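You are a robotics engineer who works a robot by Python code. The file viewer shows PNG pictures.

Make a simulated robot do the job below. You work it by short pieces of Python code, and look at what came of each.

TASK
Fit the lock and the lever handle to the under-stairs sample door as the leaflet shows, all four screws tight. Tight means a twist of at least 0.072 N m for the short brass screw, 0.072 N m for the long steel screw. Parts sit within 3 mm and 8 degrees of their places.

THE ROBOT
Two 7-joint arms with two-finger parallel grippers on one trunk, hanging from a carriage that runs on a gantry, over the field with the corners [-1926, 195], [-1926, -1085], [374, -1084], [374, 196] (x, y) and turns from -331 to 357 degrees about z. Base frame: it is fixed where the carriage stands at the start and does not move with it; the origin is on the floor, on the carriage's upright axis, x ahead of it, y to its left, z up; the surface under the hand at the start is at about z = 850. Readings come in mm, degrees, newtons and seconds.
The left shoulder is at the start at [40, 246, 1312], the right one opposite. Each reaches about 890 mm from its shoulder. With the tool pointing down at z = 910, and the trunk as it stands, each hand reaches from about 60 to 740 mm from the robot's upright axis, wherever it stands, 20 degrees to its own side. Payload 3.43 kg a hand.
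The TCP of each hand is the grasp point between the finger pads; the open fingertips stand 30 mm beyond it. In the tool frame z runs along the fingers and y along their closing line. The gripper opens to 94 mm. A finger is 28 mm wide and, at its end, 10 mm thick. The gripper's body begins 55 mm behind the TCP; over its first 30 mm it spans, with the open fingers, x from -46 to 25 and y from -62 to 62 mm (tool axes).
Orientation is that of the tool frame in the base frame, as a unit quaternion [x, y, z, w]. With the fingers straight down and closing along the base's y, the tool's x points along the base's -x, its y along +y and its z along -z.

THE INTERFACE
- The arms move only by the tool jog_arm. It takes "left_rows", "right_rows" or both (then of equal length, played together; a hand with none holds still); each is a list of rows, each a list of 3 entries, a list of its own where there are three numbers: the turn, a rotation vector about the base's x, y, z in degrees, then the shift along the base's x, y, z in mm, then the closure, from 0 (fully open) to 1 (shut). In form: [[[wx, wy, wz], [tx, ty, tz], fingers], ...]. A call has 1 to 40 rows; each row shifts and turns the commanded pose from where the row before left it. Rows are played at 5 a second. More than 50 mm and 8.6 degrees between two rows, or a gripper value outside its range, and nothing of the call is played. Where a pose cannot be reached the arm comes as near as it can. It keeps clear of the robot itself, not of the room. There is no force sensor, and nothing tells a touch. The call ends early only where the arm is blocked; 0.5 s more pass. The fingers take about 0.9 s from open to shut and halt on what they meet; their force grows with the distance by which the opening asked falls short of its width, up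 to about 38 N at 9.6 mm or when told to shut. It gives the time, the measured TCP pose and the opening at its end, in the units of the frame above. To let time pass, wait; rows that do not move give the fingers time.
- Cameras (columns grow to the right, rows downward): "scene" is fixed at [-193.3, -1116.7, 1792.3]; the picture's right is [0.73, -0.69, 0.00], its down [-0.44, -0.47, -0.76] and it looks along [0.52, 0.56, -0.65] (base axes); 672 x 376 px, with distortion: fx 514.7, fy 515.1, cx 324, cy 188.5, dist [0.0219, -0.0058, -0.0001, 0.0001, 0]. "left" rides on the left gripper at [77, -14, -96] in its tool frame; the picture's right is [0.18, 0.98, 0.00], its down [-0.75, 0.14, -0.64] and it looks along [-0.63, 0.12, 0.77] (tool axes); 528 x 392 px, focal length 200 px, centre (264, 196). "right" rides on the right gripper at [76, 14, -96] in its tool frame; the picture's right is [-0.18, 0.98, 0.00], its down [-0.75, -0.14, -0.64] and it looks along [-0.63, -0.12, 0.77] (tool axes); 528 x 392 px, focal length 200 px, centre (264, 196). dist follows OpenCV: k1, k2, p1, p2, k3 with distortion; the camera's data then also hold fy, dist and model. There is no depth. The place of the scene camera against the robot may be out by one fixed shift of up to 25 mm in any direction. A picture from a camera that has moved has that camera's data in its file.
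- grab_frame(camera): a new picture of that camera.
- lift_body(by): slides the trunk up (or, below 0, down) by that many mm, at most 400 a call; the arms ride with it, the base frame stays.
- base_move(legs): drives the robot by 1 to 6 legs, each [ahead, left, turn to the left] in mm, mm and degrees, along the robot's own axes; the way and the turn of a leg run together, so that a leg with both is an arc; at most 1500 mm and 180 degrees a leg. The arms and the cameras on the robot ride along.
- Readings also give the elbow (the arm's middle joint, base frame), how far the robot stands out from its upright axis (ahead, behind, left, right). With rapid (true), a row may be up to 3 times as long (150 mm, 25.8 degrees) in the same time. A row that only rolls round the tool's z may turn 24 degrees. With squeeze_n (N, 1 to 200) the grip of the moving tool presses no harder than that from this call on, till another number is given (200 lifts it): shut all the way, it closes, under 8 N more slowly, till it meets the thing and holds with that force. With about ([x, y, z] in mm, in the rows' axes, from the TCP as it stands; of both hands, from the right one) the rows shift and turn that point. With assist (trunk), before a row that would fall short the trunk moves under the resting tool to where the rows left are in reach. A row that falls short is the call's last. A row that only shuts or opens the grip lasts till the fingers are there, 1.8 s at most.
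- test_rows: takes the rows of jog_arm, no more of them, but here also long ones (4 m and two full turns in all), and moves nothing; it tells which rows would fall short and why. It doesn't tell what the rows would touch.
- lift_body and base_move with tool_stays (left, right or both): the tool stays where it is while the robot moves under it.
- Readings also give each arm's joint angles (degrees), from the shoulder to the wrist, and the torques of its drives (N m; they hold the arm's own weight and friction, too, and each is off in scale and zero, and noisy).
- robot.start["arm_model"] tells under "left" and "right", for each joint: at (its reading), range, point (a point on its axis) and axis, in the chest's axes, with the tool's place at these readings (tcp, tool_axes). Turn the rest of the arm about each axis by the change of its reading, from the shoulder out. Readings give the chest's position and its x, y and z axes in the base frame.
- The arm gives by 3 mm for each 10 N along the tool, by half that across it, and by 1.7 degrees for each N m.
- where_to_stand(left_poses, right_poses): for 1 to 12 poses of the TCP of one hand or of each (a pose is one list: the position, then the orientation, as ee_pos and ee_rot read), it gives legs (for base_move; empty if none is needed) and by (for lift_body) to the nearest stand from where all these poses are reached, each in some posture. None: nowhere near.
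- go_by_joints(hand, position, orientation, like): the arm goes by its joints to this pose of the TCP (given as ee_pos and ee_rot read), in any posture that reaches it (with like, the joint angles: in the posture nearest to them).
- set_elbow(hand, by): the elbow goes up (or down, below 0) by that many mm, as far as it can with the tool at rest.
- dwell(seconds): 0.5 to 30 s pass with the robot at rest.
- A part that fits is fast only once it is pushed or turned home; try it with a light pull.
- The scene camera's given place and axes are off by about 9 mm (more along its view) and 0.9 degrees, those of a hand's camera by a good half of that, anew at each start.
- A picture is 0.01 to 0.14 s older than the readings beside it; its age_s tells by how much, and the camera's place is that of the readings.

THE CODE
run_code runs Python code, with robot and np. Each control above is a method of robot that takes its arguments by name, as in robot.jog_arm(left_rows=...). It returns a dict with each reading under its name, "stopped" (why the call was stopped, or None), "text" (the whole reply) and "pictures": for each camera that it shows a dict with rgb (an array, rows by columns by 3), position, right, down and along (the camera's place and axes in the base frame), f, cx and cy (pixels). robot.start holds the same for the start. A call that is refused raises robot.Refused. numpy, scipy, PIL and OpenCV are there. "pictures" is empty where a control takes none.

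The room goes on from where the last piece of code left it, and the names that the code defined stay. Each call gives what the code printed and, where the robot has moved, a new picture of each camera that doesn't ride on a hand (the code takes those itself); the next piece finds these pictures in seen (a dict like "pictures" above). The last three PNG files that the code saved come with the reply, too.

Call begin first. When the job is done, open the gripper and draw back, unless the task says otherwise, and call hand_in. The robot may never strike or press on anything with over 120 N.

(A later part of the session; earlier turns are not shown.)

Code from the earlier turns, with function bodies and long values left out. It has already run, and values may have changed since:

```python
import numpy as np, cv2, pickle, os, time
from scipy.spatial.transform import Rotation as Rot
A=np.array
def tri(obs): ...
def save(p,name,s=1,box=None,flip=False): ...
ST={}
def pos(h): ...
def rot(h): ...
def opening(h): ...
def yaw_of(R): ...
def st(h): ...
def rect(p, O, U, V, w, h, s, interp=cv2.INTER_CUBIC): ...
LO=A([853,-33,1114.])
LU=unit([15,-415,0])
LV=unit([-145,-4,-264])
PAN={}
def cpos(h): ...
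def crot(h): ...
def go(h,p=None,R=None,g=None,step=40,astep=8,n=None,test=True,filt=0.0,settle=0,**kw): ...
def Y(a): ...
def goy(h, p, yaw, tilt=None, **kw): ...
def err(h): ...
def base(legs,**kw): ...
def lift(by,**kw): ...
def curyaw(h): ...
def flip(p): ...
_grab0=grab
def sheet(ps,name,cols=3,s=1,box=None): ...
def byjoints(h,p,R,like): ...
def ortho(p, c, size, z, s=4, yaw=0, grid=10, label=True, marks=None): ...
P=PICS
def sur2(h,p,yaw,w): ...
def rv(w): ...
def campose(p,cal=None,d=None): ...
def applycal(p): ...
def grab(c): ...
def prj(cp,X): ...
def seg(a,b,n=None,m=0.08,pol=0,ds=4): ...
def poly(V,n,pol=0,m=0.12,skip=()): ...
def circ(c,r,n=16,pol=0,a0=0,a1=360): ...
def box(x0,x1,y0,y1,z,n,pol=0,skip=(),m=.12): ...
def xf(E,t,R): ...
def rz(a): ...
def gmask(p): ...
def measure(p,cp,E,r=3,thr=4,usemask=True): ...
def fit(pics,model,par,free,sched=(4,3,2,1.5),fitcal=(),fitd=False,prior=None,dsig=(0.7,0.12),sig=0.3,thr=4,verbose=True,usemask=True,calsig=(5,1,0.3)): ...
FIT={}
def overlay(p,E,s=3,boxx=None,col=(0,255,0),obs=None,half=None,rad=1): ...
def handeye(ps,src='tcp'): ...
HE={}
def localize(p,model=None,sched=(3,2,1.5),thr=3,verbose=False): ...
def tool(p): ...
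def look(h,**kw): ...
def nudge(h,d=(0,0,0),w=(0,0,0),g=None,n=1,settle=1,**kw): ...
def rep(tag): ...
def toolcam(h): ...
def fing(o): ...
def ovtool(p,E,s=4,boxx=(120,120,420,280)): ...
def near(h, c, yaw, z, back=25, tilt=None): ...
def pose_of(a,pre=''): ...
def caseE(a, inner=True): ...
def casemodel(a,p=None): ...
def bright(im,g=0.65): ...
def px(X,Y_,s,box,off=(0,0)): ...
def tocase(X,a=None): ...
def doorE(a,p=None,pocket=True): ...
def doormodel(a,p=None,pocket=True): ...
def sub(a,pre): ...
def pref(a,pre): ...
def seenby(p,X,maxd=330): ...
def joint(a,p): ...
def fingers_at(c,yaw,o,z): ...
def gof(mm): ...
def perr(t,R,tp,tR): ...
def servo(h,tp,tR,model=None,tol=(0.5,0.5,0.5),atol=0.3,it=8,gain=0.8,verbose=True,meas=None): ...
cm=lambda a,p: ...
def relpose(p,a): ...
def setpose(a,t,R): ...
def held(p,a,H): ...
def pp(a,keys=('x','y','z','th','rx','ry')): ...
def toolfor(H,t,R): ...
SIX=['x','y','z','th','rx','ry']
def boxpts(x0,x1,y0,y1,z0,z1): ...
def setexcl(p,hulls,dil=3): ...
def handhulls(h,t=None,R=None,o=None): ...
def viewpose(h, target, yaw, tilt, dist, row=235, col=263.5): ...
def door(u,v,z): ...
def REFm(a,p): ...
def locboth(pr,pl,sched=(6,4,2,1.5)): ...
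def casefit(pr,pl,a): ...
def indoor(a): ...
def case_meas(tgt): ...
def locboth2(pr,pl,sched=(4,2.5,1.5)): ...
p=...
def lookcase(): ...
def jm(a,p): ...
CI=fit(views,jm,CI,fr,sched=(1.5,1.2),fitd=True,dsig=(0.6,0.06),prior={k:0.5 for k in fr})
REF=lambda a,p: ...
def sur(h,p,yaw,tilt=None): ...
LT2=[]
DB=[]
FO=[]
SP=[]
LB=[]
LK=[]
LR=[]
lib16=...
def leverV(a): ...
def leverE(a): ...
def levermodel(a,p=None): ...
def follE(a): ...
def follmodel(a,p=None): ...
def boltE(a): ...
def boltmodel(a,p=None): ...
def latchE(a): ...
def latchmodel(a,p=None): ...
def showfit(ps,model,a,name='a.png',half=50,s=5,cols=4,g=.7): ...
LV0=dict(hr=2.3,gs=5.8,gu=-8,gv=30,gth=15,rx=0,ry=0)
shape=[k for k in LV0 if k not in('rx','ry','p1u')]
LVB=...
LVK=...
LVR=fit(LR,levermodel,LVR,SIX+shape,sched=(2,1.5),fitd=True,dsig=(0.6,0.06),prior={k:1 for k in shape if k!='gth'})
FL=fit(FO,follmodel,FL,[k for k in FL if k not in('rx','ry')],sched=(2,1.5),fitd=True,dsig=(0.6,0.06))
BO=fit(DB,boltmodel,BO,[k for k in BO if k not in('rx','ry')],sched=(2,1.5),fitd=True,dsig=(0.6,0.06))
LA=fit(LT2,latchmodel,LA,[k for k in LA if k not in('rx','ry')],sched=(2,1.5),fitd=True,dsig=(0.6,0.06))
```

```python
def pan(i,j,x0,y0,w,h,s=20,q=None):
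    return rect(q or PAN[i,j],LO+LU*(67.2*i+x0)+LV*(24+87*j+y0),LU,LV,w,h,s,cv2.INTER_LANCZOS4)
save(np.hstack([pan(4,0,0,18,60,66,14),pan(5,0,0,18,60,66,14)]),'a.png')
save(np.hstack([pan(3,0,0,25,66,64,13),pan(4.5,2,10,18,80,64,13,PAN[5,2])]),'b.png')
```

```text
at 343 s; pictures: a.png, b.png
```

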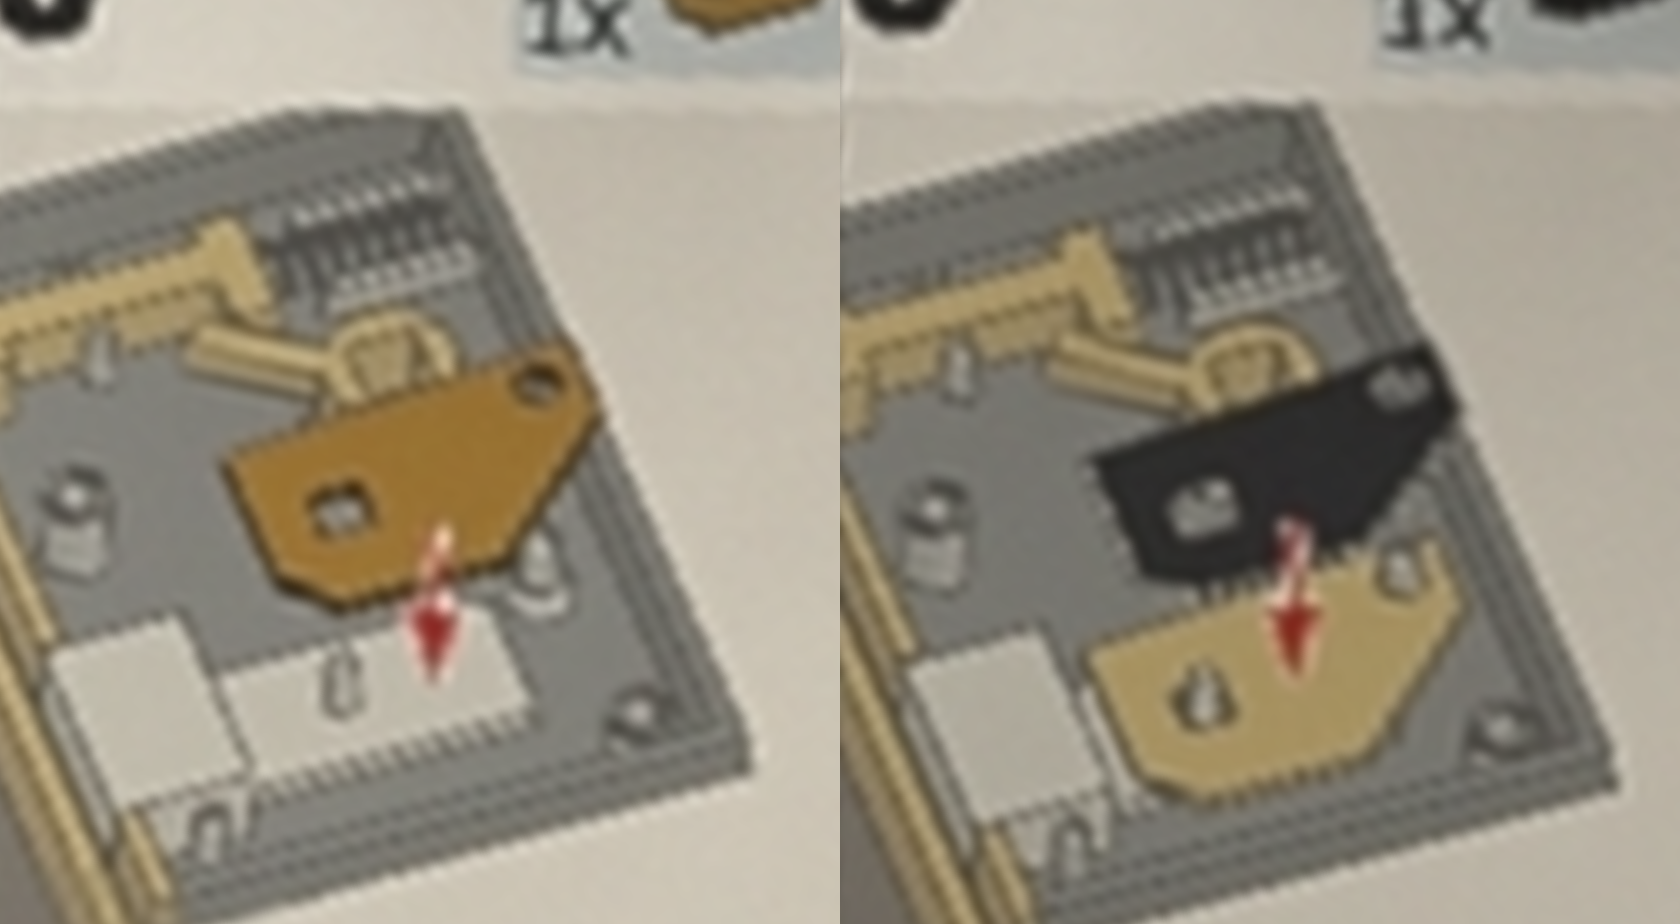

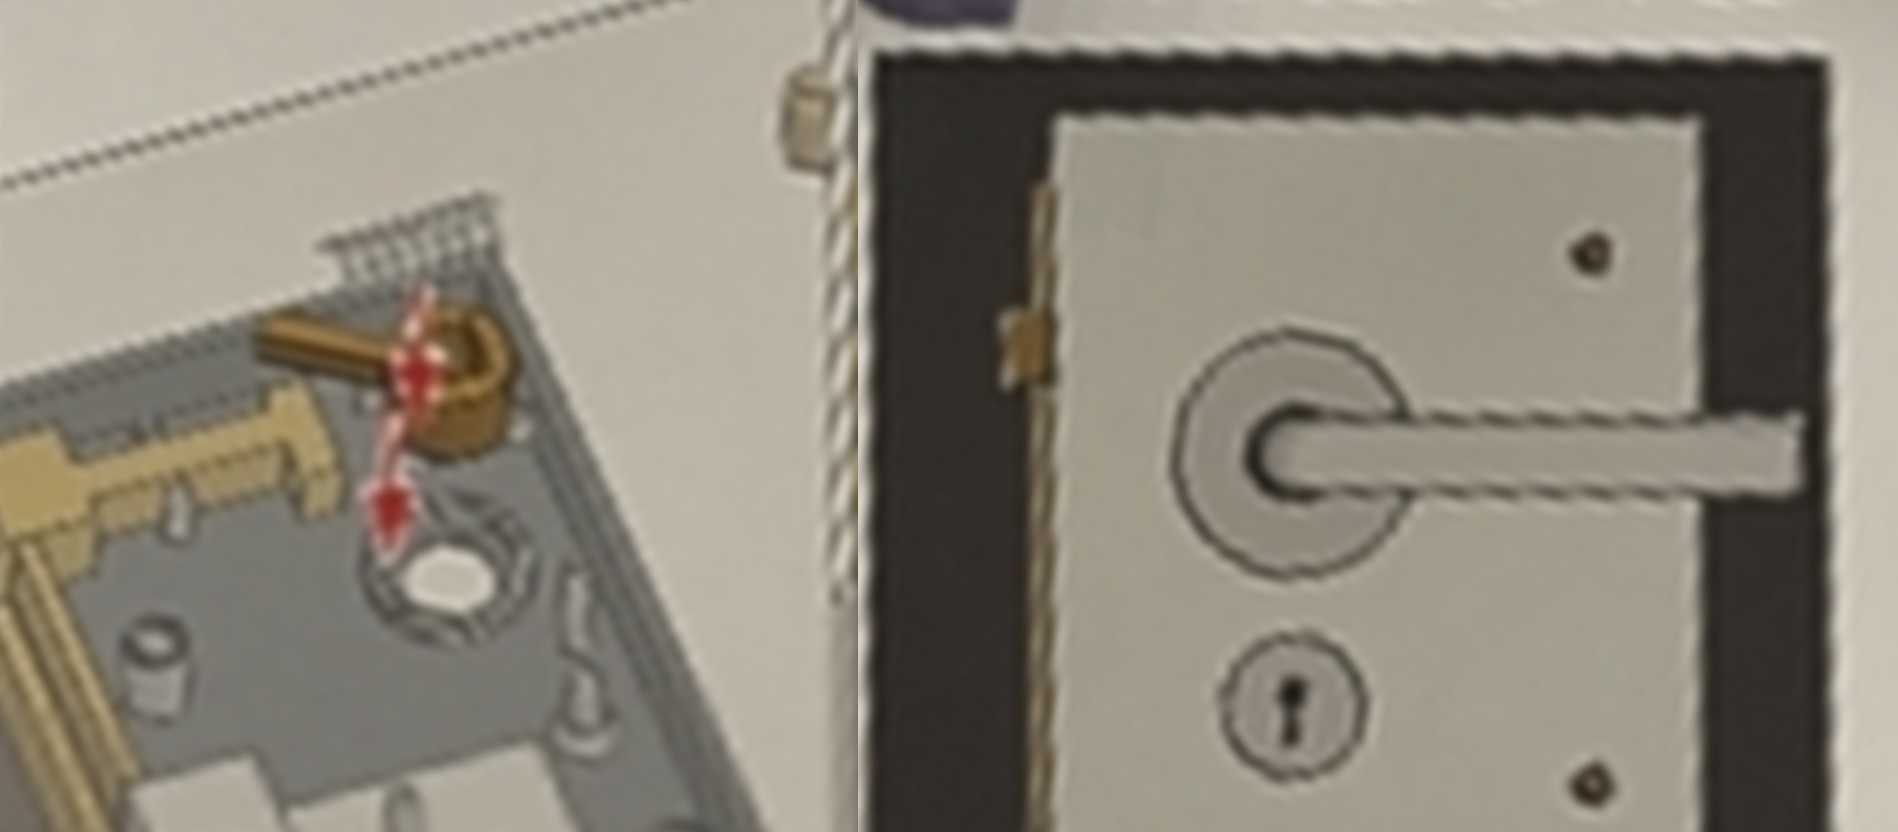

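```python
Xs=A([[7.9,-12.3,0],[-46.3,-65.3,0],[-54,-76,0],[54,-76,0],[-15.8,-63,-1],[32.5,-24,-3.7],[7.9,-12.3,-12],[-45.7,-9.9,3.5],[14,-55.25,-1]])
Us=A([[73,497],[640,708],[750,738],[460,113],[538,548],[100,345],[75,555],[210,815],[388,360]])
M=np.linalg.lstsq(np.c_[Xs,np.ones(len(Xs))],Us,rcond=None)[0]; print(M, np.c_[Xs,np.ones(len(Xs))]@M-Us)
def inv(u,z): return np.linalg.solve(M[:2].T,A(u)-M[3]-z*M[2])
for n,u,z in [('tail+u',(232,217),-3.5),('tail-u',(270,297),-3.5),('bolt front',(48,655),-1),('bolt rear',(178,617),-1),('bolt rear2',(250,772),-1),('stump',(343,658),-2),('armtip',(200,335),-3.5),('spring l',(272,268),-8.5),('spring r',(450,215),-8.5),('rail end',(335,295),-7),('tail end',(535,710),-9.3)]: print(n,inv(u,z))
# stump on the real bolt
meta=[(186,(209,223),(0,400)),(188,(235,232),(800,400)),(189,(232,205),(1200,400)),(187,(211,231),(400,400))]
X,e=tri([(P[i],)+px(*q,4,b,o) for (i,b,o),q in zip(meta,[(175,537),(987,621),(1443,620),(563,585)])]); print(tocase(X,BO),e)
```

```text
[[ -2.73  -5.89]
 [ -7.88   2.03]
 [  0.34  -4.15]
 [  1.14 572.37]] [[  3.48   3.86]
 [  1.93   4.77]
 [ -2.76  -1.55]
 [ -7.51 -13.05]
 [  2.24  -6.17]
 [  0.27   2.49]
 [ -2.54  -4.38]
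 [ -4.97  -7.89]
 [  9.85  21.93]]
tail+u [ 47.02 -45.74]
tail-u [ 33.41 -45.85]
bolt front [-13.74  -1.23]
bolt rear [-13.05 -17.97]
bolt rear2 [-39.36 -17.99]
stump [-25.1  -34.79]
armtip [ 30.38 -35.91]
spring l [ 40.8  -48.88]
spring r [ 41.89 -71.85]
rail end [ 33.33 -54.22]
tail end [-35.98 -55.7 ]
[ -0.65 -34.17  -0.68] [0.03, 0.32, 0.56, 0.59]
at 343 s; pictures: none, as the robot has not moved
```

```python
lib17=r'''
def loc(a,X):
    t,R=pose_of(a); return t+R@A(X,float)
def lookchk(h,model,sched=(3,2,1.5),maxmed=0.45,nmin=12,thr=3):
    p=localize(grab(h),model,sched=sched,thr=thr)
    if p['loc'][1]>maxmed or p['loc'][0]<nmin or np.abs(p['d'][:3]).max()>2.8:
        save(bright(overlay(p,model({},p),4,half=80)),'bad.png'); raise RuntimeError('poor fit %s d %s'%(p['loc'],p['d']))
    return p
def tmeas(h,tp,tR,model,**kw):
    def m():
        p=lookchk(h,model,**kw); t,R=tool(p); e,w=perr(t,R,tp,tR); return p,e,w
    return m
def approach(h,model,tip,yaw,op,above=14,tol=(0.5,0.5,0.4),safe=None,final=True,R=None,**kw):
    # tip: where the middle between the fingertips is to end
    R=Y(yaw) if R is None else R; zt=R.as_matrix()[:,2]; tp=A(tip,float)-30*zt
    goy(h,tp-zt*(safe or above+25),yaw,g=gof(op),filt=0.6,settle=1)
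    go(h,tp-zt*above,R,settle=1)
    p,e,w=servo(h,None,None,meas=tmeas(h,tp-zt*above,R,model,**kw),tol=(0.6,0.6,0.8),atol=0.5)
    if not final: return p
    nudge(h,zt*(above-1)+e*0.5,n=3)
    p,e,w=servo(h,None,None,meas=tmeas(h,tp,R,model,**kw),tol=tol,atol=0.5,it=10)
    return p
'''
open('lib17.py','w').write(lib17); exec(lib17)
goy('left',[560,250,1080],-90)
base([[-125,0,0]])
goy('right',[430,-100,1000],0)
bm=lambda a,p: boltmodel(BO)
tip=loc(BO,[0,-9.15,-5.8]); print(tip)
p=approach('right',bm,tip,BO['th'],23)
save(bright(overlay(p,boltmodel(BO),6,half=70)),'a.png'); print(opening('right')); st('right')
```

```text
base [95.7, -70.1, -0.2] [97.2, -70.2, 1415.6]
Traceback (most recent call last):
  File "code51", line 28, in <module>
    goy('right',[430,-100,1000],0)
    ~~~^^^^^^^^^^^^^^^^^^^^^^^^^^^
RuntimeError: right hand would fall short: row 11, 12 (row 11: joint 5, 7 at its end (1 is at the shoulder); short by 4.0 mm and 2.0 degrees; another posture of the arm reaches the last pose; with assist the robot looks for a place from which the rows are in reach)
at 347 s; pictures: scene
```

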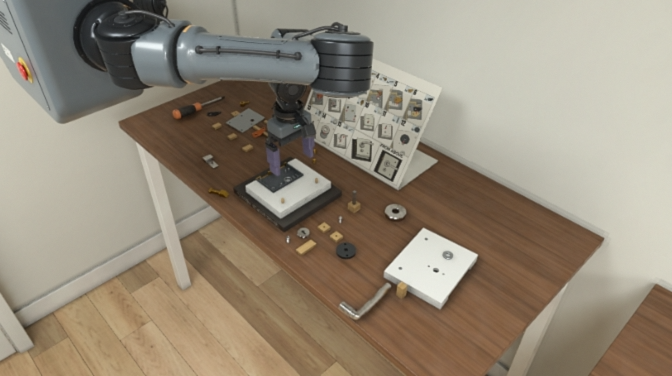

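```python
goy('right',[430,-60,1000],170)
bm=lambda a,p: boltmodel(BO)
tip=loc(BO,[0,-9.15,-5.8]); print(tip)
p=approach('right',bm,tip,BO['th']+180,23)
save(bright(overlay(p,boltmodel(BO),6,half=70)),'a.png'); print(opening('right')); st('right')
```

```text
[412.88  41.63 856.  ]
servo 7 e [-0.59  0.32 -1.8 ] w [ 0.32  0.26 -0.32] (39, 0.23, [0.25, 0.22, 0.36]) id 214
Traceback (most recent call last):
  File "code52", line 5, in <module>
    p=approach('right',bm,tip,BO['th']+180,23)
RuntimeError: poor fit (40, 0.47, [0.26, 0.22, 0.36]) d [-0.01  0.45  1.17  0.02  0.01  0.02]
at 356 s; pictures: scene, bad.png
```

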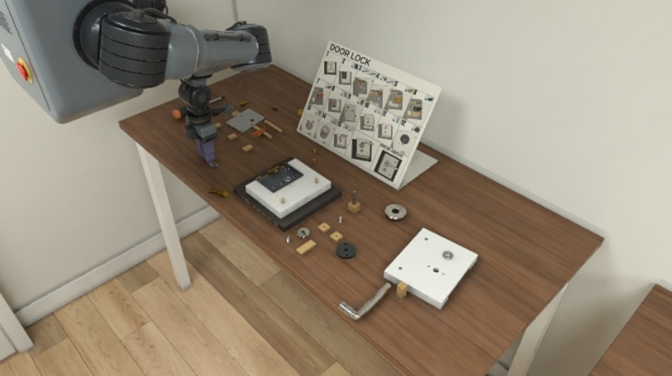

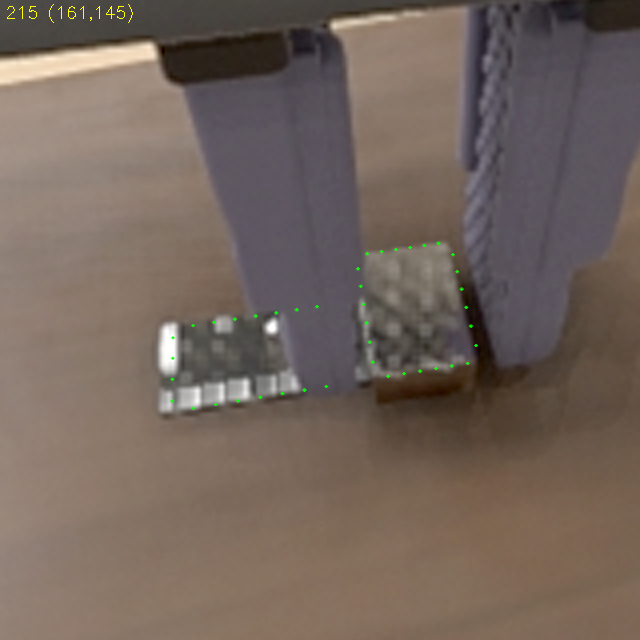

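```python
lib18=r'''
def prior_d(p):
    # camera offset implied by averaging the camera's and the TCP's readings
    t,R,f=campose(p,d=np.zeros(6)); T,Rc=HE[p['cam']]; Rt=R@Rc.T
    d=np.zeros(6); d[:3]=0.42*(p['tcp']+Rt@T-t); return d
def grab(c):
    p=applycal(flip(_grab0(c)))
    if c!='scene': p['d0']=prior_d(p); p['d']=p['d0'].copy(); applycal(p)
    return p
def localize(p,model=None,sched=(3,2,1.5),thr=3,verbose=False,sig=0.3,dsig=(0.45,0.06)):
    p['d']=p.get('d0',np.zeros(6)).copy()
    fit([p],model or REF,{},[],sched=sched,fitd=True,thr=thr,verbose=False,dsig=dsig,sig=sig)
    p['loc']=(FIT['n'],round(float(FIT['med']),2),FIT['sd'][:3].round(2).tolist())
    if verbose: print('loc',p['id'],p['d'],p['loc'])
    return p
'''
open('lib18.py','w').write(lib18); exec(lib18)
for i in range(207,216):
    q=P[i]; d=q['d'].copy(); t1=tool(q)[0]; q['d']=prior_d(q); t0=tool(q)[0]; print(i,'fit',t1,'read',t0,'cmd',q['cmd']); 
```

```text
207 fit [414.    38.27 899.1 ] read [414.71  38.55 899.9 ] cmd [412.88  41.63 900.  ]
208 fit [411.86  42.4  900.35] read [411.68  41.94 900.63] cmd [411.76  45.   900.9 ]
209 fit [413.52  41.52 901.91] read [412.89  43.17 901.34] cmd [412.58  44.39 900.62]
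210 fit [411.59  42.02 899.72] read [411.72  42.55 899.19] cmd [412.06  44.49 899.1 ]
211 fit [412.58  42.03 899.03] read [412.55  42.88 899.3 ] cmd [413.09  44.18 899.32]
212 fit [411.68  42.27 898.89] read [411.79  42.4  899.55] cmd [413.33  43.86 900.1 ]
213 fit [413.99  41.6  898.6 ] read [414.93  41.28 899.61] cmd [414.29  43.36 900.99]
214 fit [413.47  41.31 901.8 ] read [413.31  41.48 900.94] cmd [413.4   43.39 902.11]
215 fit [412.86  41.61 889.67] read [413.02  41.88 888.57] cmd [413.1   43.55 888.21]
at 356 s; pictures: none, as the robot has not moved
```

```python
nudge('right',[0,0,-2.8]); p=grab('right'); print(tool(p)[0]); pre=p
nudge('right',g=1,settle=2); print(opening('right')); p2=grab('right'); print(tool(p2)[0])
nudge('right',[0,0,30],n=3); print(opening('right'))
Hb=relpose(pre,BO); print(Hb[0])
p=grab('right')
sheet([bright(overlay(q,boltmodel(held(q,BO,Hb)),6,half=60)) for q in(pre,p)],'a.png',2)
```

```text
[412.68  42.94 883.74]
16.7
[412.67  42.97 883.69]
16.7
[ 0.23 -7.99 21.9 ]
at 359 s; pictures: scene, a.png
```

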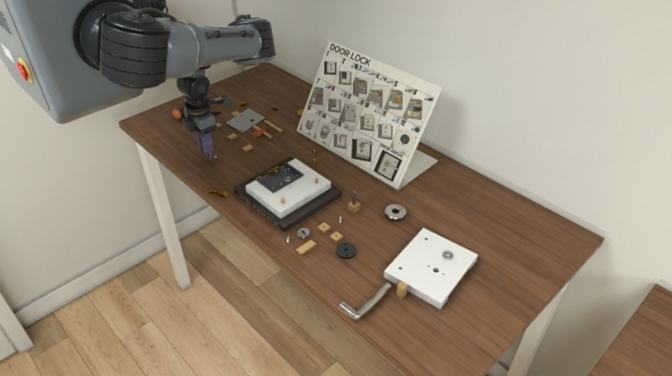

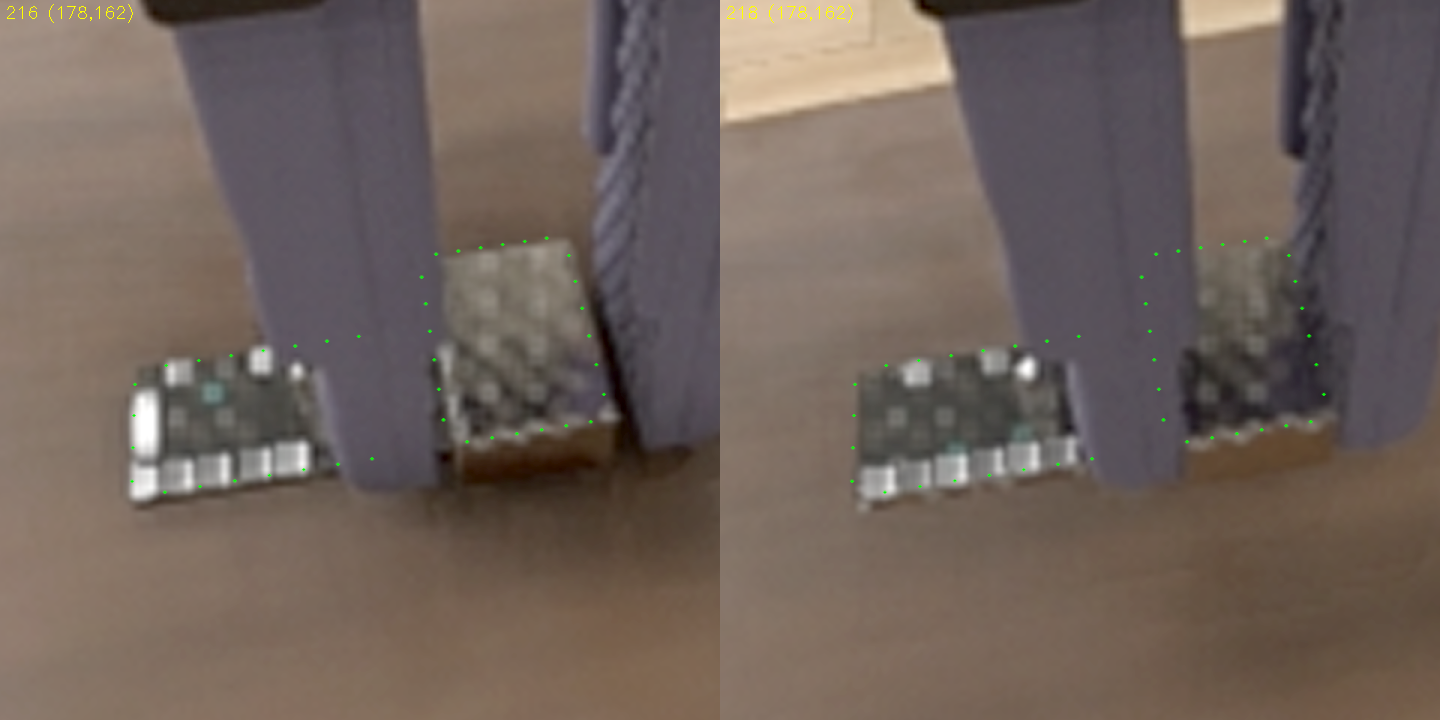

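```python
lib19=r'''
def casept(u,v,z): return loc(CI,[u,v,z])
def incase(a):
    t,R=pose_of(a); tc,Rc=pose_of(CI); return Rc.T@(t-tc), np.degrees(Rot.from_matrix(Rc.T@R).as_rotvec())
OTHER={'left':'right','right':'left'}
def look2(h,a,H,hull,both=True,sched=(4,2.5,1.5),extra=[]):
    # localize the working hand (and the watching one) on the door; the held part follows from H
    p=grab(h); o=OTHER[h]; b=held(p,a,H); hb=[xf(x,*pose_of(b)) for x in hull]
    setexcl(p,hb+handhulls(o)+handhulls(h,*tool(p))[:4]+extra,2); localize(p,sched=sched); b=held(p,a,H); p['part']=b
    if both:
        q=grab(o); hb=[xf(x,*pose_of(b)) for x in hull]
        setexcl(q,hb+handhulls(h,*tool(p))+extra,2); localize(q,sched=sched); p['other']=q
    return p
def show2(p,model,a=None,s=6,half=65,name='a.png',ref=False,g=.7):
    a=a or p['part']; ims=[]
    for q in [p]+([p['other']] if 'other' in p else []):
        E=model(a); uv,_=prj(campose(q),E[:,:3]); c=(uv.min(0)+uv.max(0))/2; b=(int(c[0]-half),int(c[1]-half),int(c[0]-half)+2*half,int(c[1]-half)+2*half)
        ims.append(bright(overlay(q,np.vstack([E,REF({},q)]) if ref else E,s,b),g))
    sheet(ims,name,2)
def observer(h,target,yaw,tilt,dist,row=235,pre=True):
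    vp,vR=viewpose(h,target,yaw,tilt,dist,row); zt=vR.as_matrix()[:,2]
    if pre: goy(h,vp-zt*70+[0,0,20],yaw,tilt=-tilt,g=0,filt=0.6)
    go(h,vp,vR,settle=1); print('observer at',vp)
'''
open('lib19.py','w').write(lib19); exec(lib19)
Hb=(A([0.2,-9.1,22.1]),Y(180).as_matrix().T@np.eye(3))
BOH=[boxpts(-13,13,-18,0,-11.5,0),boxpts(-9,9,-55,-18,-11.5,0)]
tC,RC=pose_of(CI)
tp,tR=toolfor(Hb,casept(-26.2,0.5,17),RC); print(tp,yaw_of(tR))
nudge('right',[0,0,50],n=2)
goy('right',tp+[0,0,20],180,filt=0.6); go('right',tp,tR,settle=1,filt=0.5)
observer('left',casept(-26,-10,0),-70,35,185)
p=look2('right',BO,Hb,BOH); print(p['loc'],p['other']['loc'],incase(p['part']))
show2(p,boltmodel,ref=True)
```

```text
[ 458.62 -185.5   936.88] -179.8609685779481
observer at [ 436.94 -141.28  944.88]
(216, 0.14, [0.1, 0.1, 0.08]) (144, 0.31, [0.19, 0.22, 0.22]) (array([-25.83,  -4.81,  15.08]), array([0.29, 0.03, 0.2 ]))
at 366 s; pictures: scene, a.png
```

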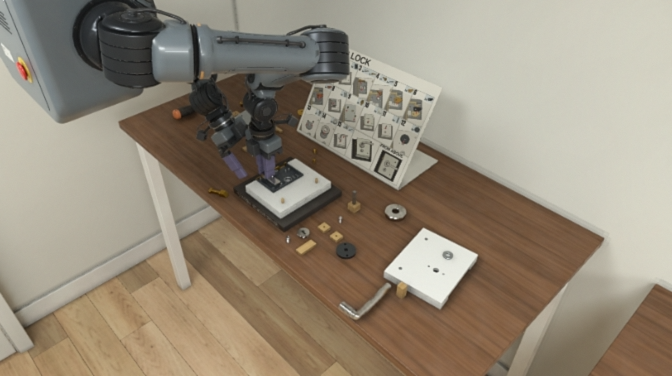

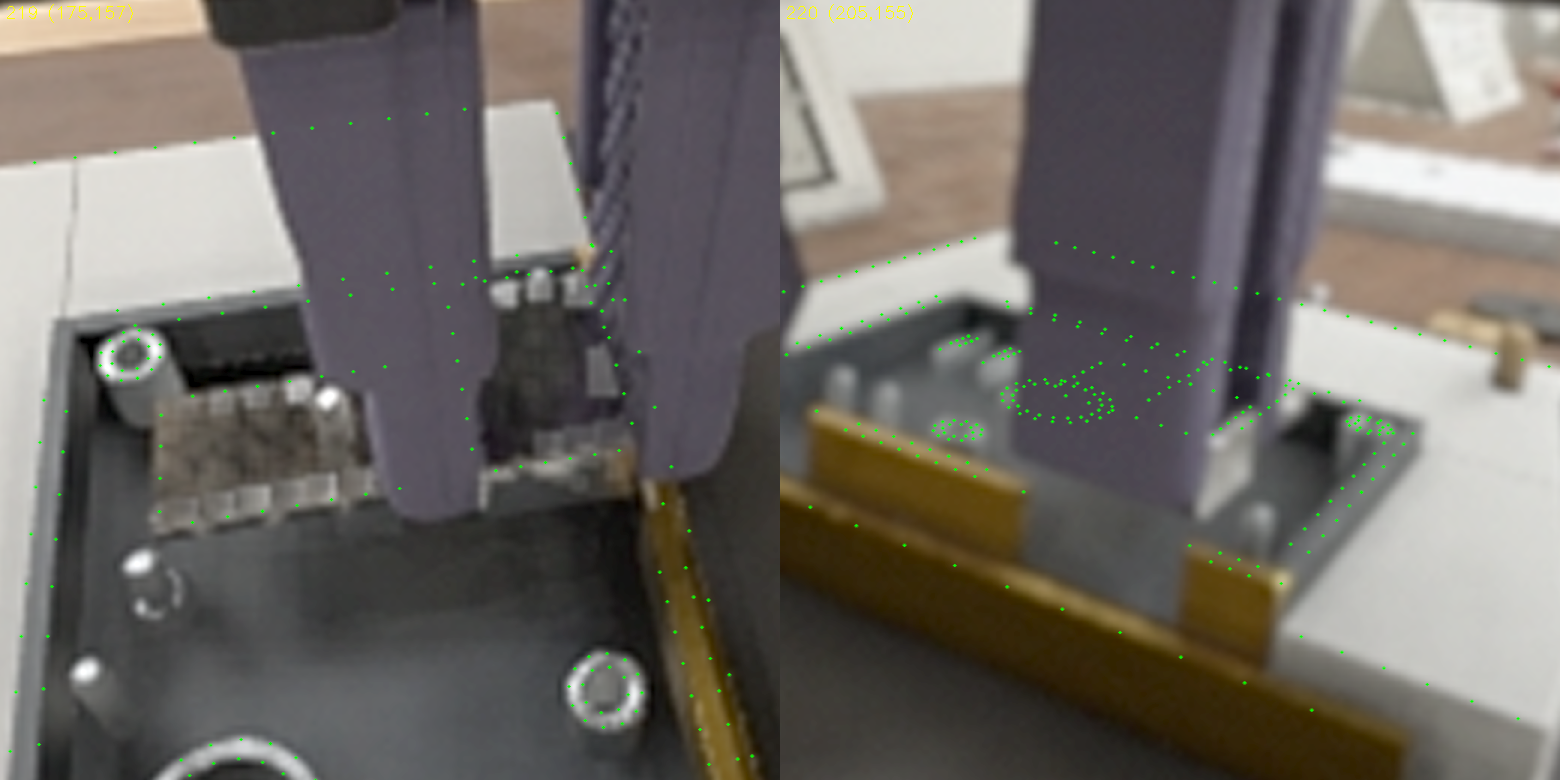

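```python
print('before',err('right'),err('left'),ST['right_joint torques'])
zt=crot('left').as_matrix()[:,2]
nudge('left',-zt*20+A([-10,30,0]),n=2,settle=2)
print('after',err('right'),err('left'),ST['right_joint torques'])
p=look2('right',BO,Hb,BOH); print(p['loc'],p['other']['loc'],incase(p['part']))
show2(p,boltmodel)
```

```text
before (array([-0.66, -3.7 , -2.19]), array([0.23, 0.04, 0.1 ])) (array([-0.14, -0.52,  2.02]), array([-0.77, -0.18, -0.08])) [18.68, -3.22, 10.05, 3.45, 0.93, 0.69, 0.15]
after (array([-0.56, -0.2 ,  0.01]), array([ 0.12, -0.07,  0.22])) (array([ 0.28, -0.2 ,  2.14]), array([-0.01, -0.1 ,  0.01])) [18.34, -0.03, 7.5, 1.76, -0.04, 0.1, 0.04]
(217, 0.14, [0.1, 0.1, 0.08]) (176, 0.35, [0.21, 0.23, 0.24]) (array([-26.22,  -2.08,  16.74]), array([-0.08, -0.04,  0.19]))
at 367 s; pictures: scene, a.png
```

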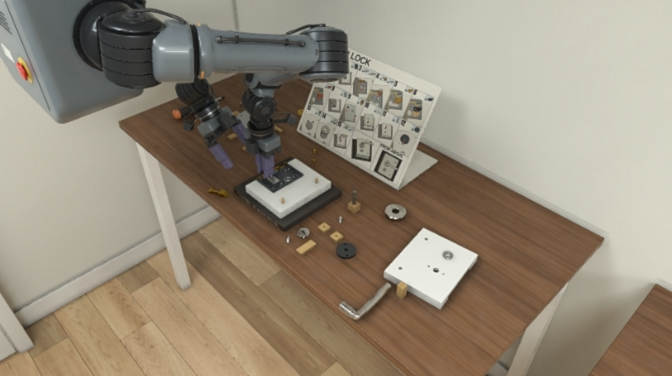

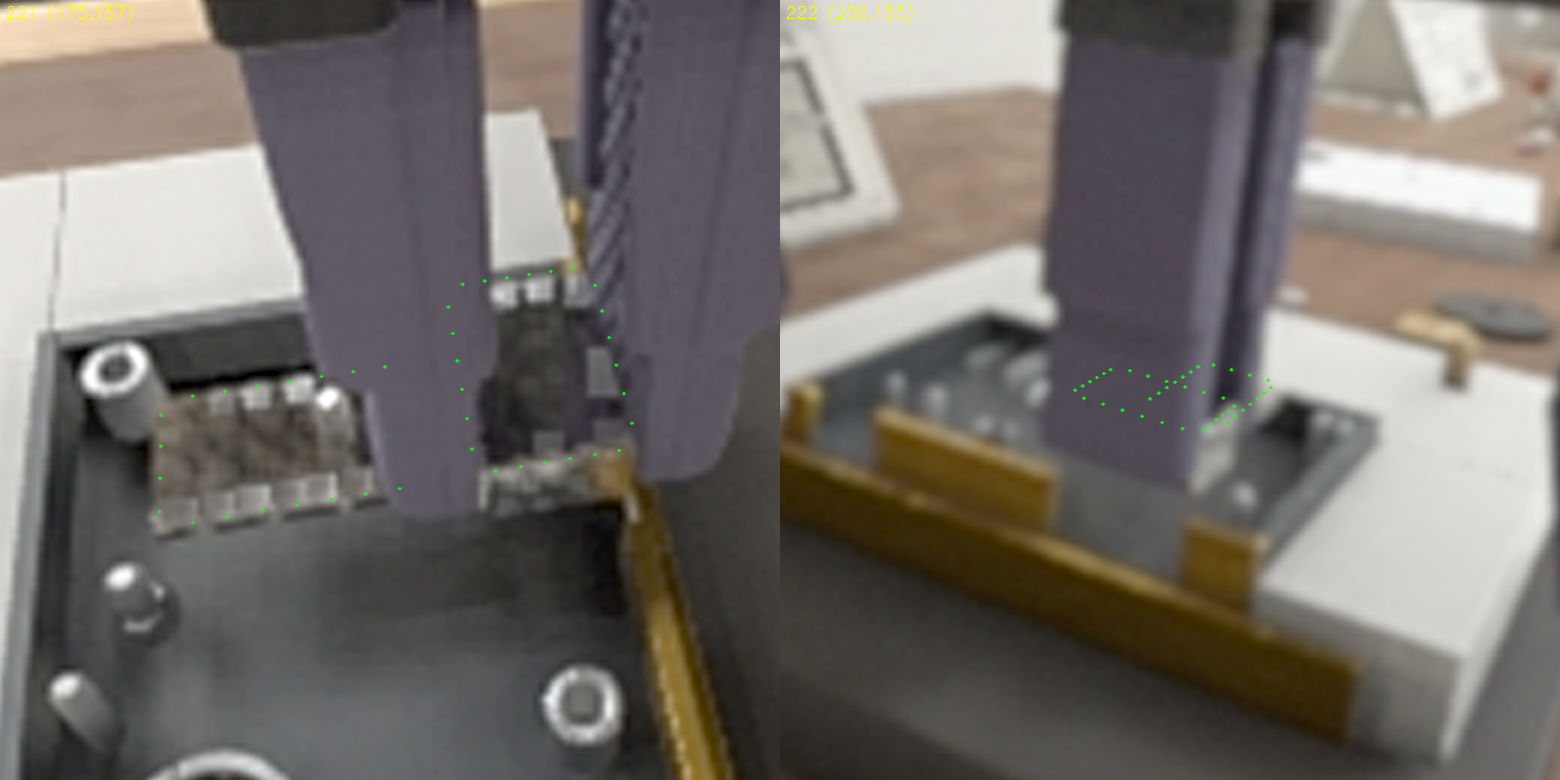

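```python
lib20=r'''
from scipy.spatial import cKDTree
def _surf(x0,x1,y0,y1,z0,z1,ds=7):
    g=[np.linspace(a,b,max(2,int(abs(b-a)/ds)+1)) for a,b in((x0,x1),(y0,y1),(z0,z1))]
    return np.stack(np.meshgrid(*g),-1).reshape(-1,3)
def handcloud(t,R,o):
    B=[_surf(-14,14,s*o/2,s*(o/2+10),0,30) for s in(1,-1)]+[_surf(-15,15,s*o/2,s*(o/2+18),-55,3) for s in(1,-1)]+[_surf(-46,30,-68,68,-135,-50),_surf(-50,50,-50,50,-290,-135),_surf(30,105,-35,35,-135,-75)]
    return np.vstack(B)@R.T+t
def handgap(tl,Rl,ol,tr,Rr,orr):
    return cKDTree(handcloud(tl,Rl,ol)).query(handcloud(tr,Rr,orr))[0].min()
def gapnow(): return handgap(pos('left'),rot('left').as_matrix(),opening('left'),pos('right'),rot('right').as_matrix(),opening('right'))
def observer(h,target,yaw,tilt,dist,row=235,pre=True,mingap=22,dz=(0,-20)):
    o=OTHER[h]
    while True:
        vp,vR=viewpose(h,target,yaw,tilt,dist,row)
        gp=min(handgap(vp,vR.as_matrix(),94,pos(o)+[0,0,z],rot(o).as_matrix(),opening(o)) for z in dz)
        if gp>=mingap: break
        dist+=5
    zt=vR.as_matrix()[:,2]; back=-rz(yaw)@A([1,0,0])
    if pre: goy(h,vp+back*50+[0,0,50],yaw,tilt=-tilt,g=0,filt=0.6)
    go(h,vp,vR,settle=1); print('observer at',vp,'dist',dist,'gap %.0f'%gp)
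def pmeas(h,a,H,hull,tgt,th=0,both=False,extra=[],tilt=(0,0)):
    def m():
        p=look2(h,a,H,hull,both=both,extra=extra); t,R=pose_of(p['part']); tc,Rc=pose_of(CI)
        Rt=rv([tilt[0],tilt[1],0])@Rc@rz(th); w=np.degrees(Rot.from_matrix(Rt@R.T).as_rotvec())
        e=casept(*tgt)-t; tt=tool(p)[0]
        p['e']=e; p['z']=incase(p['part'])[0][2]
        return p,e-np.cross(np.radians(w),t-tt),w
    return m
def descend(h,m,zend,step=1.2,maxlag=2.2,gain=0.6,nmax=25,base=None,wgain=0.4):
    p,e,w=m(); off=[p['z']-cpos(h)[2]] if base is None else [base]
    for k in range(nmax):
        nudge(h,[gain*e[0],gain*e[1],-step],wgain*w)
        p,e,w=m(); o=p['z']-cpos(h)[2]; lag=o-np.median(off)
        print(k,p['id'],'at',incase(p['part'])[0],'w',w,'lag %.1f'%lag,A(ST[h+'_joint torques'])[[0,2,3,4]])
        if lag<1.0 and base is None: off.append(o)
        if lag>maxlag or p['z']<zend: break
    return p,lag,float(np.median(off))
'''
open('lib20.py','w').write(lib20); exec(lib20)
print('gap',gapnow())
m=pmeas('right',BO,Hb,BOH,[-26.2,1.9,13.5])
p,e,w=servo('right',None,None,meas=m,tol=(0.35,0.6,1.0),atol=0.4,it=10,verbose=2)
p,lag,b0=descend('right',m,4)
p=look2('right',BO,Hb,BOH); show2(p,boltmodel); print(gapnow())
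```

```text
gap 5.256984196921745
servo 0 e [-0.    3.95 -3.25] w [ 0.08  0.04 -0.19] (217, 0.14, [0.1, 0.1, 0.08]) id 223
servo 1 e [-0.59 -0.13  0.23] w [0.05 0.02 0.25] (228, 0.13, [0.09, 0.09, 0.08]) id 224
servo 2 e [-0.54 -0.22  0.27] w [ 0.05 -0.02 -0.26] (228, 0.12, [0.09, 0.09, 0.08]) id 225
servo 3 e [ 0.15 -0.99 -0.65] w [ 0.02  0.07 -0.01] (228, 0.13, [0.09, 0.09, 0.08]) id 226
servo 4 e [-0.64 -0.34  0.51] w [0.03 0.02 0.24] (228, 0.13, [0.09, 0.09, 0.08]) id 227
servo 5 e [-0.16 -0.83 -0.24] w [ 0.01 -0.01 -0.23] (228, 0.11, [0.09, 0.09, 0.08]) id 228
servo 6 e [0.42 0.43 0.02] w [ 0.    0.07 -0.24] (227, 0.13, [0.09, 0.09, 0.08]) id 229
servo 7 e [0.27 0.34 0.21] w [-0.01  0.01  0.27] (227, 0.11, [0.09, 0.09, 0.08]) id 230
0 232 at [-26.34   1.47  12.71] w [-0.   -0.01  0.24] lag 0.6 [17.4   7.04  1.32  0.03]
1 233 at [-26.32   1.48  12.69] w [-0.07 -0.15  0.19] lag 1.5 [16.62  6.47  0.77  0.09]
2 234 at [-26.23   1.56  12.61] w [ 0.01 -0.29  0.18] lag 2.6 [15.6   6.55  1.04  0.72]
2.5368775496373286
at 373 s; pictures: scene, a.png
```

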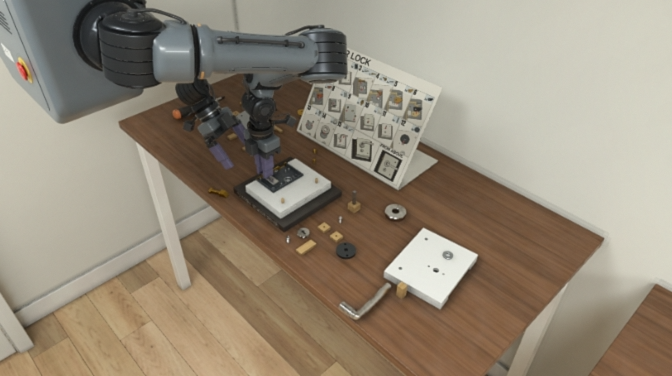

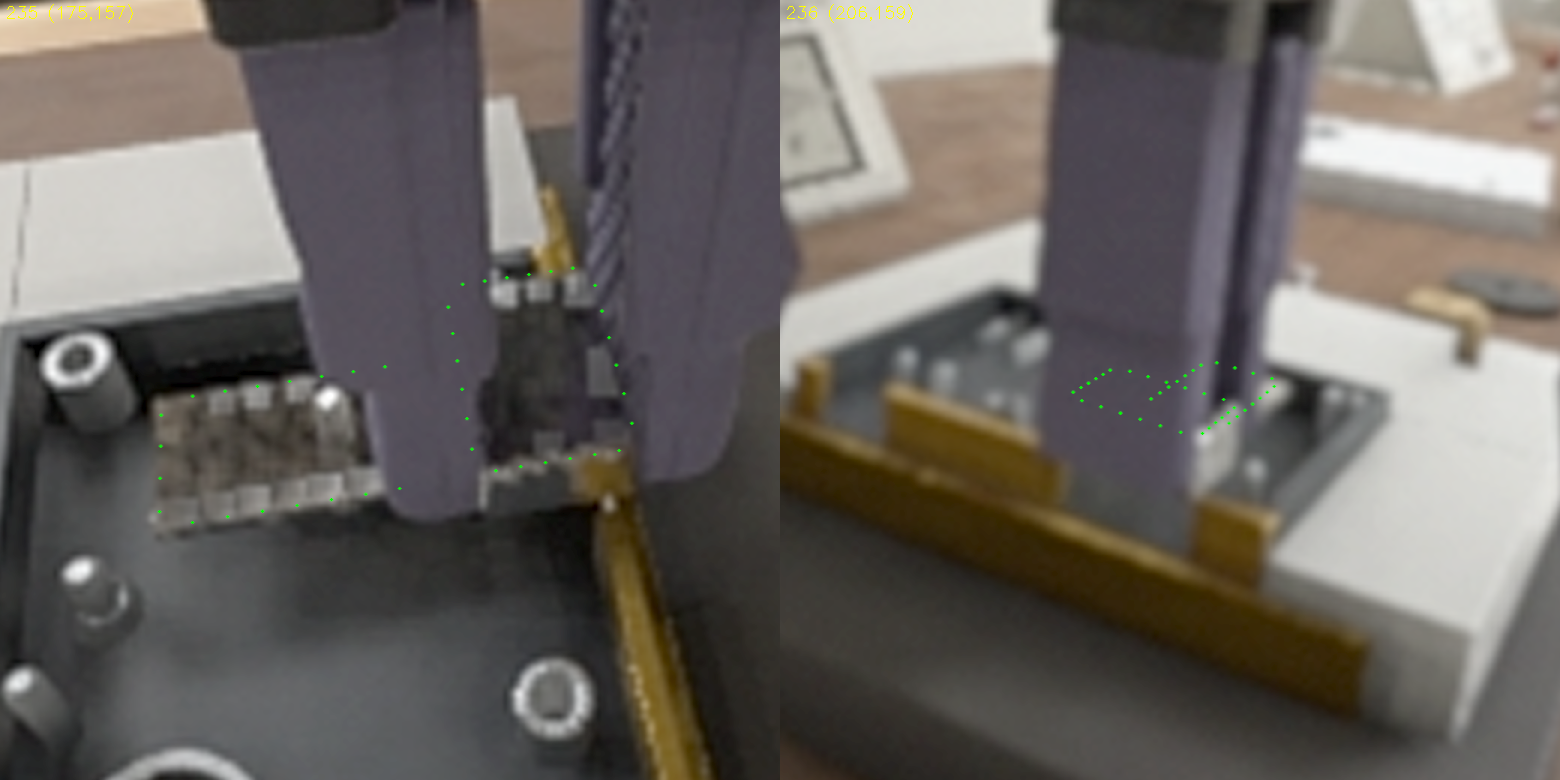

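```python
nudge('right',[0,0,3.5]); nudge('left',[-8,22,8]); print('gap',gapnow())
Hb=(A([-0.4,-9.1,23.0]),Hb[1])
m=pmeas('right',BO,Hb,BOH,[-26.2,1.9,12.8])
p,e,w=servo('right',None,None,meas=m,tol=(0.3,0.6,1.0),atol=0.4,it=10)
p,lag,b0=descend('right',m,4,step=1.0)
p=look2('right',BO,Hb,BOH); show2(p,boltmodel); print(gapnow())
```

```text
gap 24.272125037890756
servo 1 e [0.12 0.57 0.68] w [-0.03  0.01 -0.28] (226, 0.12, [0.09, 0.09, 0.08]) id 238
0 240 at [-25.61   2.03  10.91] w [-0.02  0.05 -0.25] lag -0.2 [18.04  7.43  1.61 -0.07]
1 241 at [-26.54   2.69   9.67] w [-0.03  0.06 -0.3 ] lag -0.4 [18.19  7.53  1.57 -0.03]
2 242 at [-26.55   1.96   8.38] w [-0.01 -0.    0.3 ] lag -0.5 [18.39  7.36  2.19 -0.14]
3 243 at [-26.01   1.28   8.39] w [-0.01 -0.    0.25] lag 0.6 [18.45  7.32  1.64  0.  ]
4 244 at [-26.62   2.15   7.39] w [ 0.02  0.09 -0.07] lag 0.5 [18.36  7.18  2.05 -0.1 ]
5 245 at [-26.13   3.02   6.16] w [ 0.05  0.04 -0.18] lag 0.1 [18.06  7.55  1.55 -0.19]
6 246 at [-26.62   2.34   5.14] w [ 0.02  0.03 -0.17] lag 0.0 [18.73  7.94  1.43 -0.15]
7 247 at [-25.82   2.35   4.03] w [-0.25 -0.27  0.16] lag -0.1 [17.79  7.19  1.73 -0.19]
8 248 at [-25.96   1.45   3.75] w [-0.26 -0.26  0.15] lag 0.6 [17.8   7.5   1.58 -0.19]
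26.876459410054462
at 380 s; pictures: scene, a.png
```

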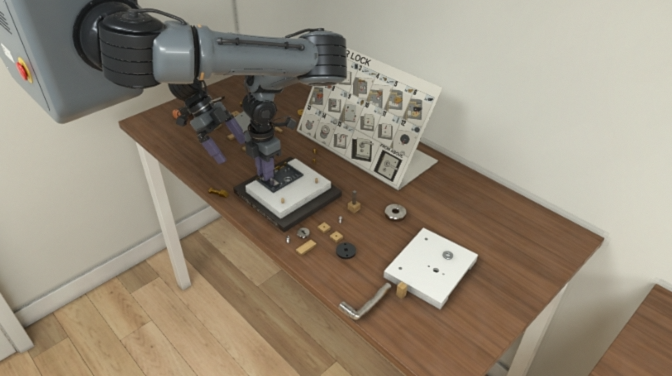

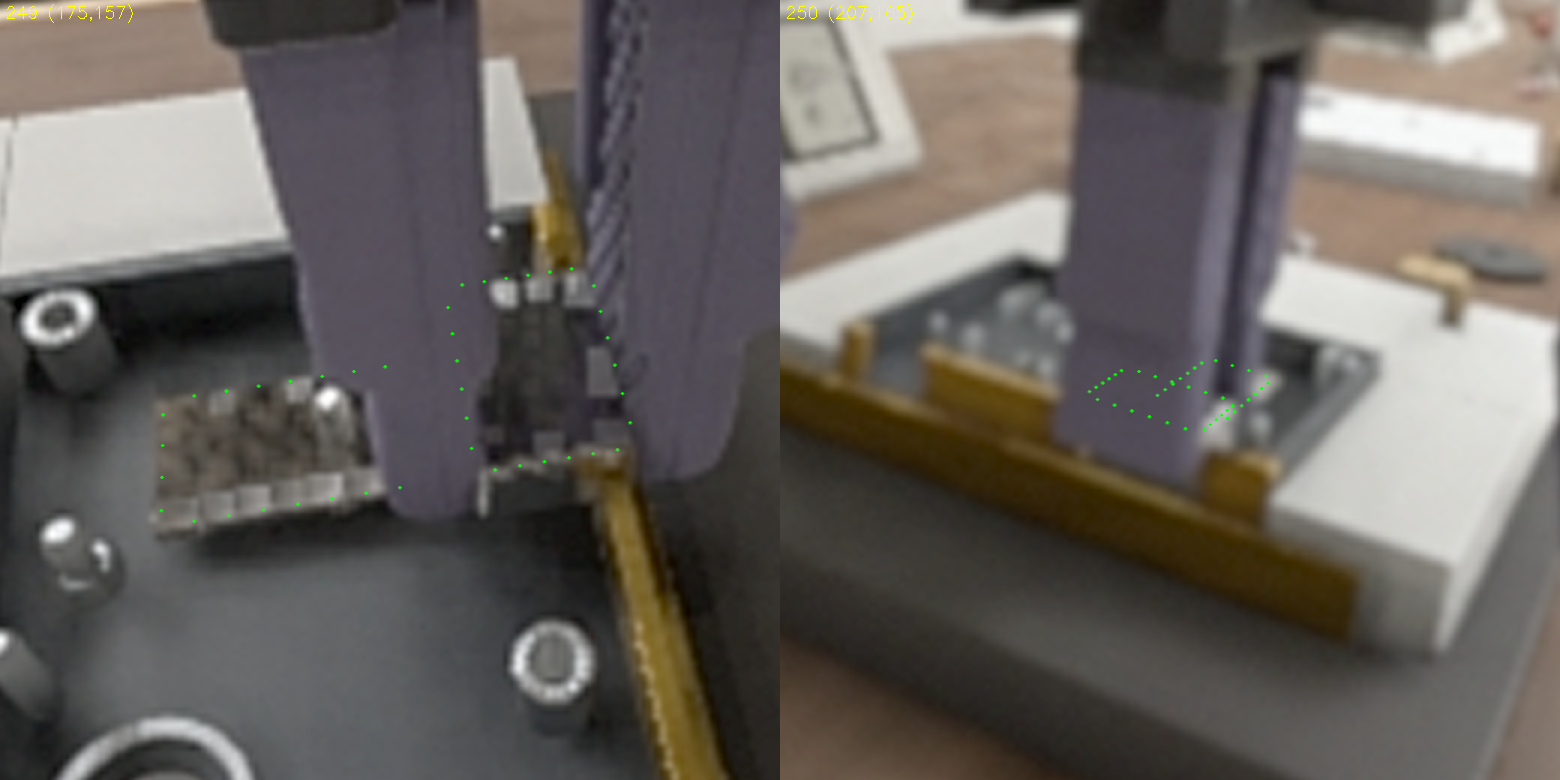

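```python
m=pmeas('right',BO,Hb,BOH,[-26.2,0.5,0])
p,lag,b0=descend('right',m,-3,step=1.0,base=b0,maxlag=1.8)
```

```text
0 252 at [-25.58   0.7    2.55] w [0.09 0.07 0.11] lag 0.4 [18.08  7.39  1.32  0.  ]
1 253 at [-25.96   0.41   2.41] w [0.1  0.17 0.11] lag 1.3 [17.57  7.07  2.02 -0.18]
2 254 at [-26.05   0.43   0.36] w [0.17 0.13 0.13] lag 0.2 [17.91  7.31  1.6  -0.03]
3 255 at [-25.95   0.38  -0.15] w [0.3  0.12 0.14] lag 0.7 [17.61  6.79  1.63 -0.12]
4 256 at [-26.1    0.42  -0.16] w [ 0.27 -0.24 -0.26] lag 1.7 [16.84  6.08  0.89  0.18]
5 257 at [-26.11   0.43  -0.32] w [ 0.24 -0.13 -0.28] lag 2.6 [15.99  5.24  0.79 -0.01]
at 384 s; pictures: scene
```

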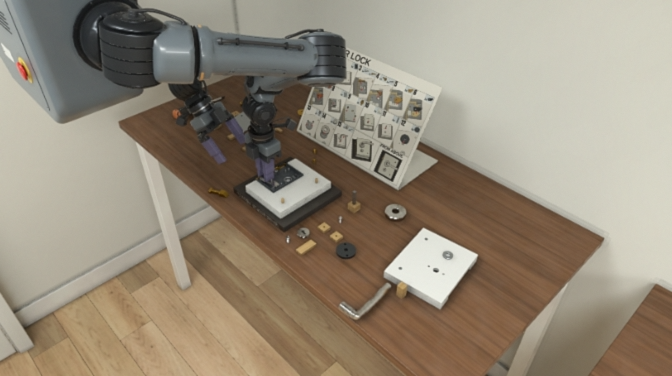

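```python
nudge('right',[0,0,2.0]); p=look2('right',BO,Hb,BOH,both=False); print(incase(p['part']))
nudge('right',g=gof(21),settle=1); print(opening('right')); nudge('right',[0,0,24],n=3)
nudge('left',[0,70,60],n=3)
nudge('right',g=0)
views=[]
for p_,y_ in (([440,-205,940],180),([462,-180,940],90),([490,-205,940],20)):
    goy('right',p_,y_,settle=1,filt=0.5); q=grab('right'); setexcl(q,[xf(x,*pose_of(p['part'])) for x in BOH]); views.append(localize(q)); q.pop('excl')
BI=fit(views,boltmodel,p['part'],['x','y','z','th'],sched=(3,2,1.5)); print(incase(BI))
showfit(views,boltmodel,BI,half=55,cols=3)
```

```text
(array([-26.11,   0.42,  -0.24]), array([-0.16,  0.09,  0.31]))
20.9
n 121 med|r| 0.42 x=458.97(0.05) y=-177.42(0.05) z=897.20(0.10) th=0.21(0.11)
(array([-26.  ,  -0.52,  -0.58]), array([-0.16,  0.09,  0.07]))
at 395 s; pictures: scene, a.png
```

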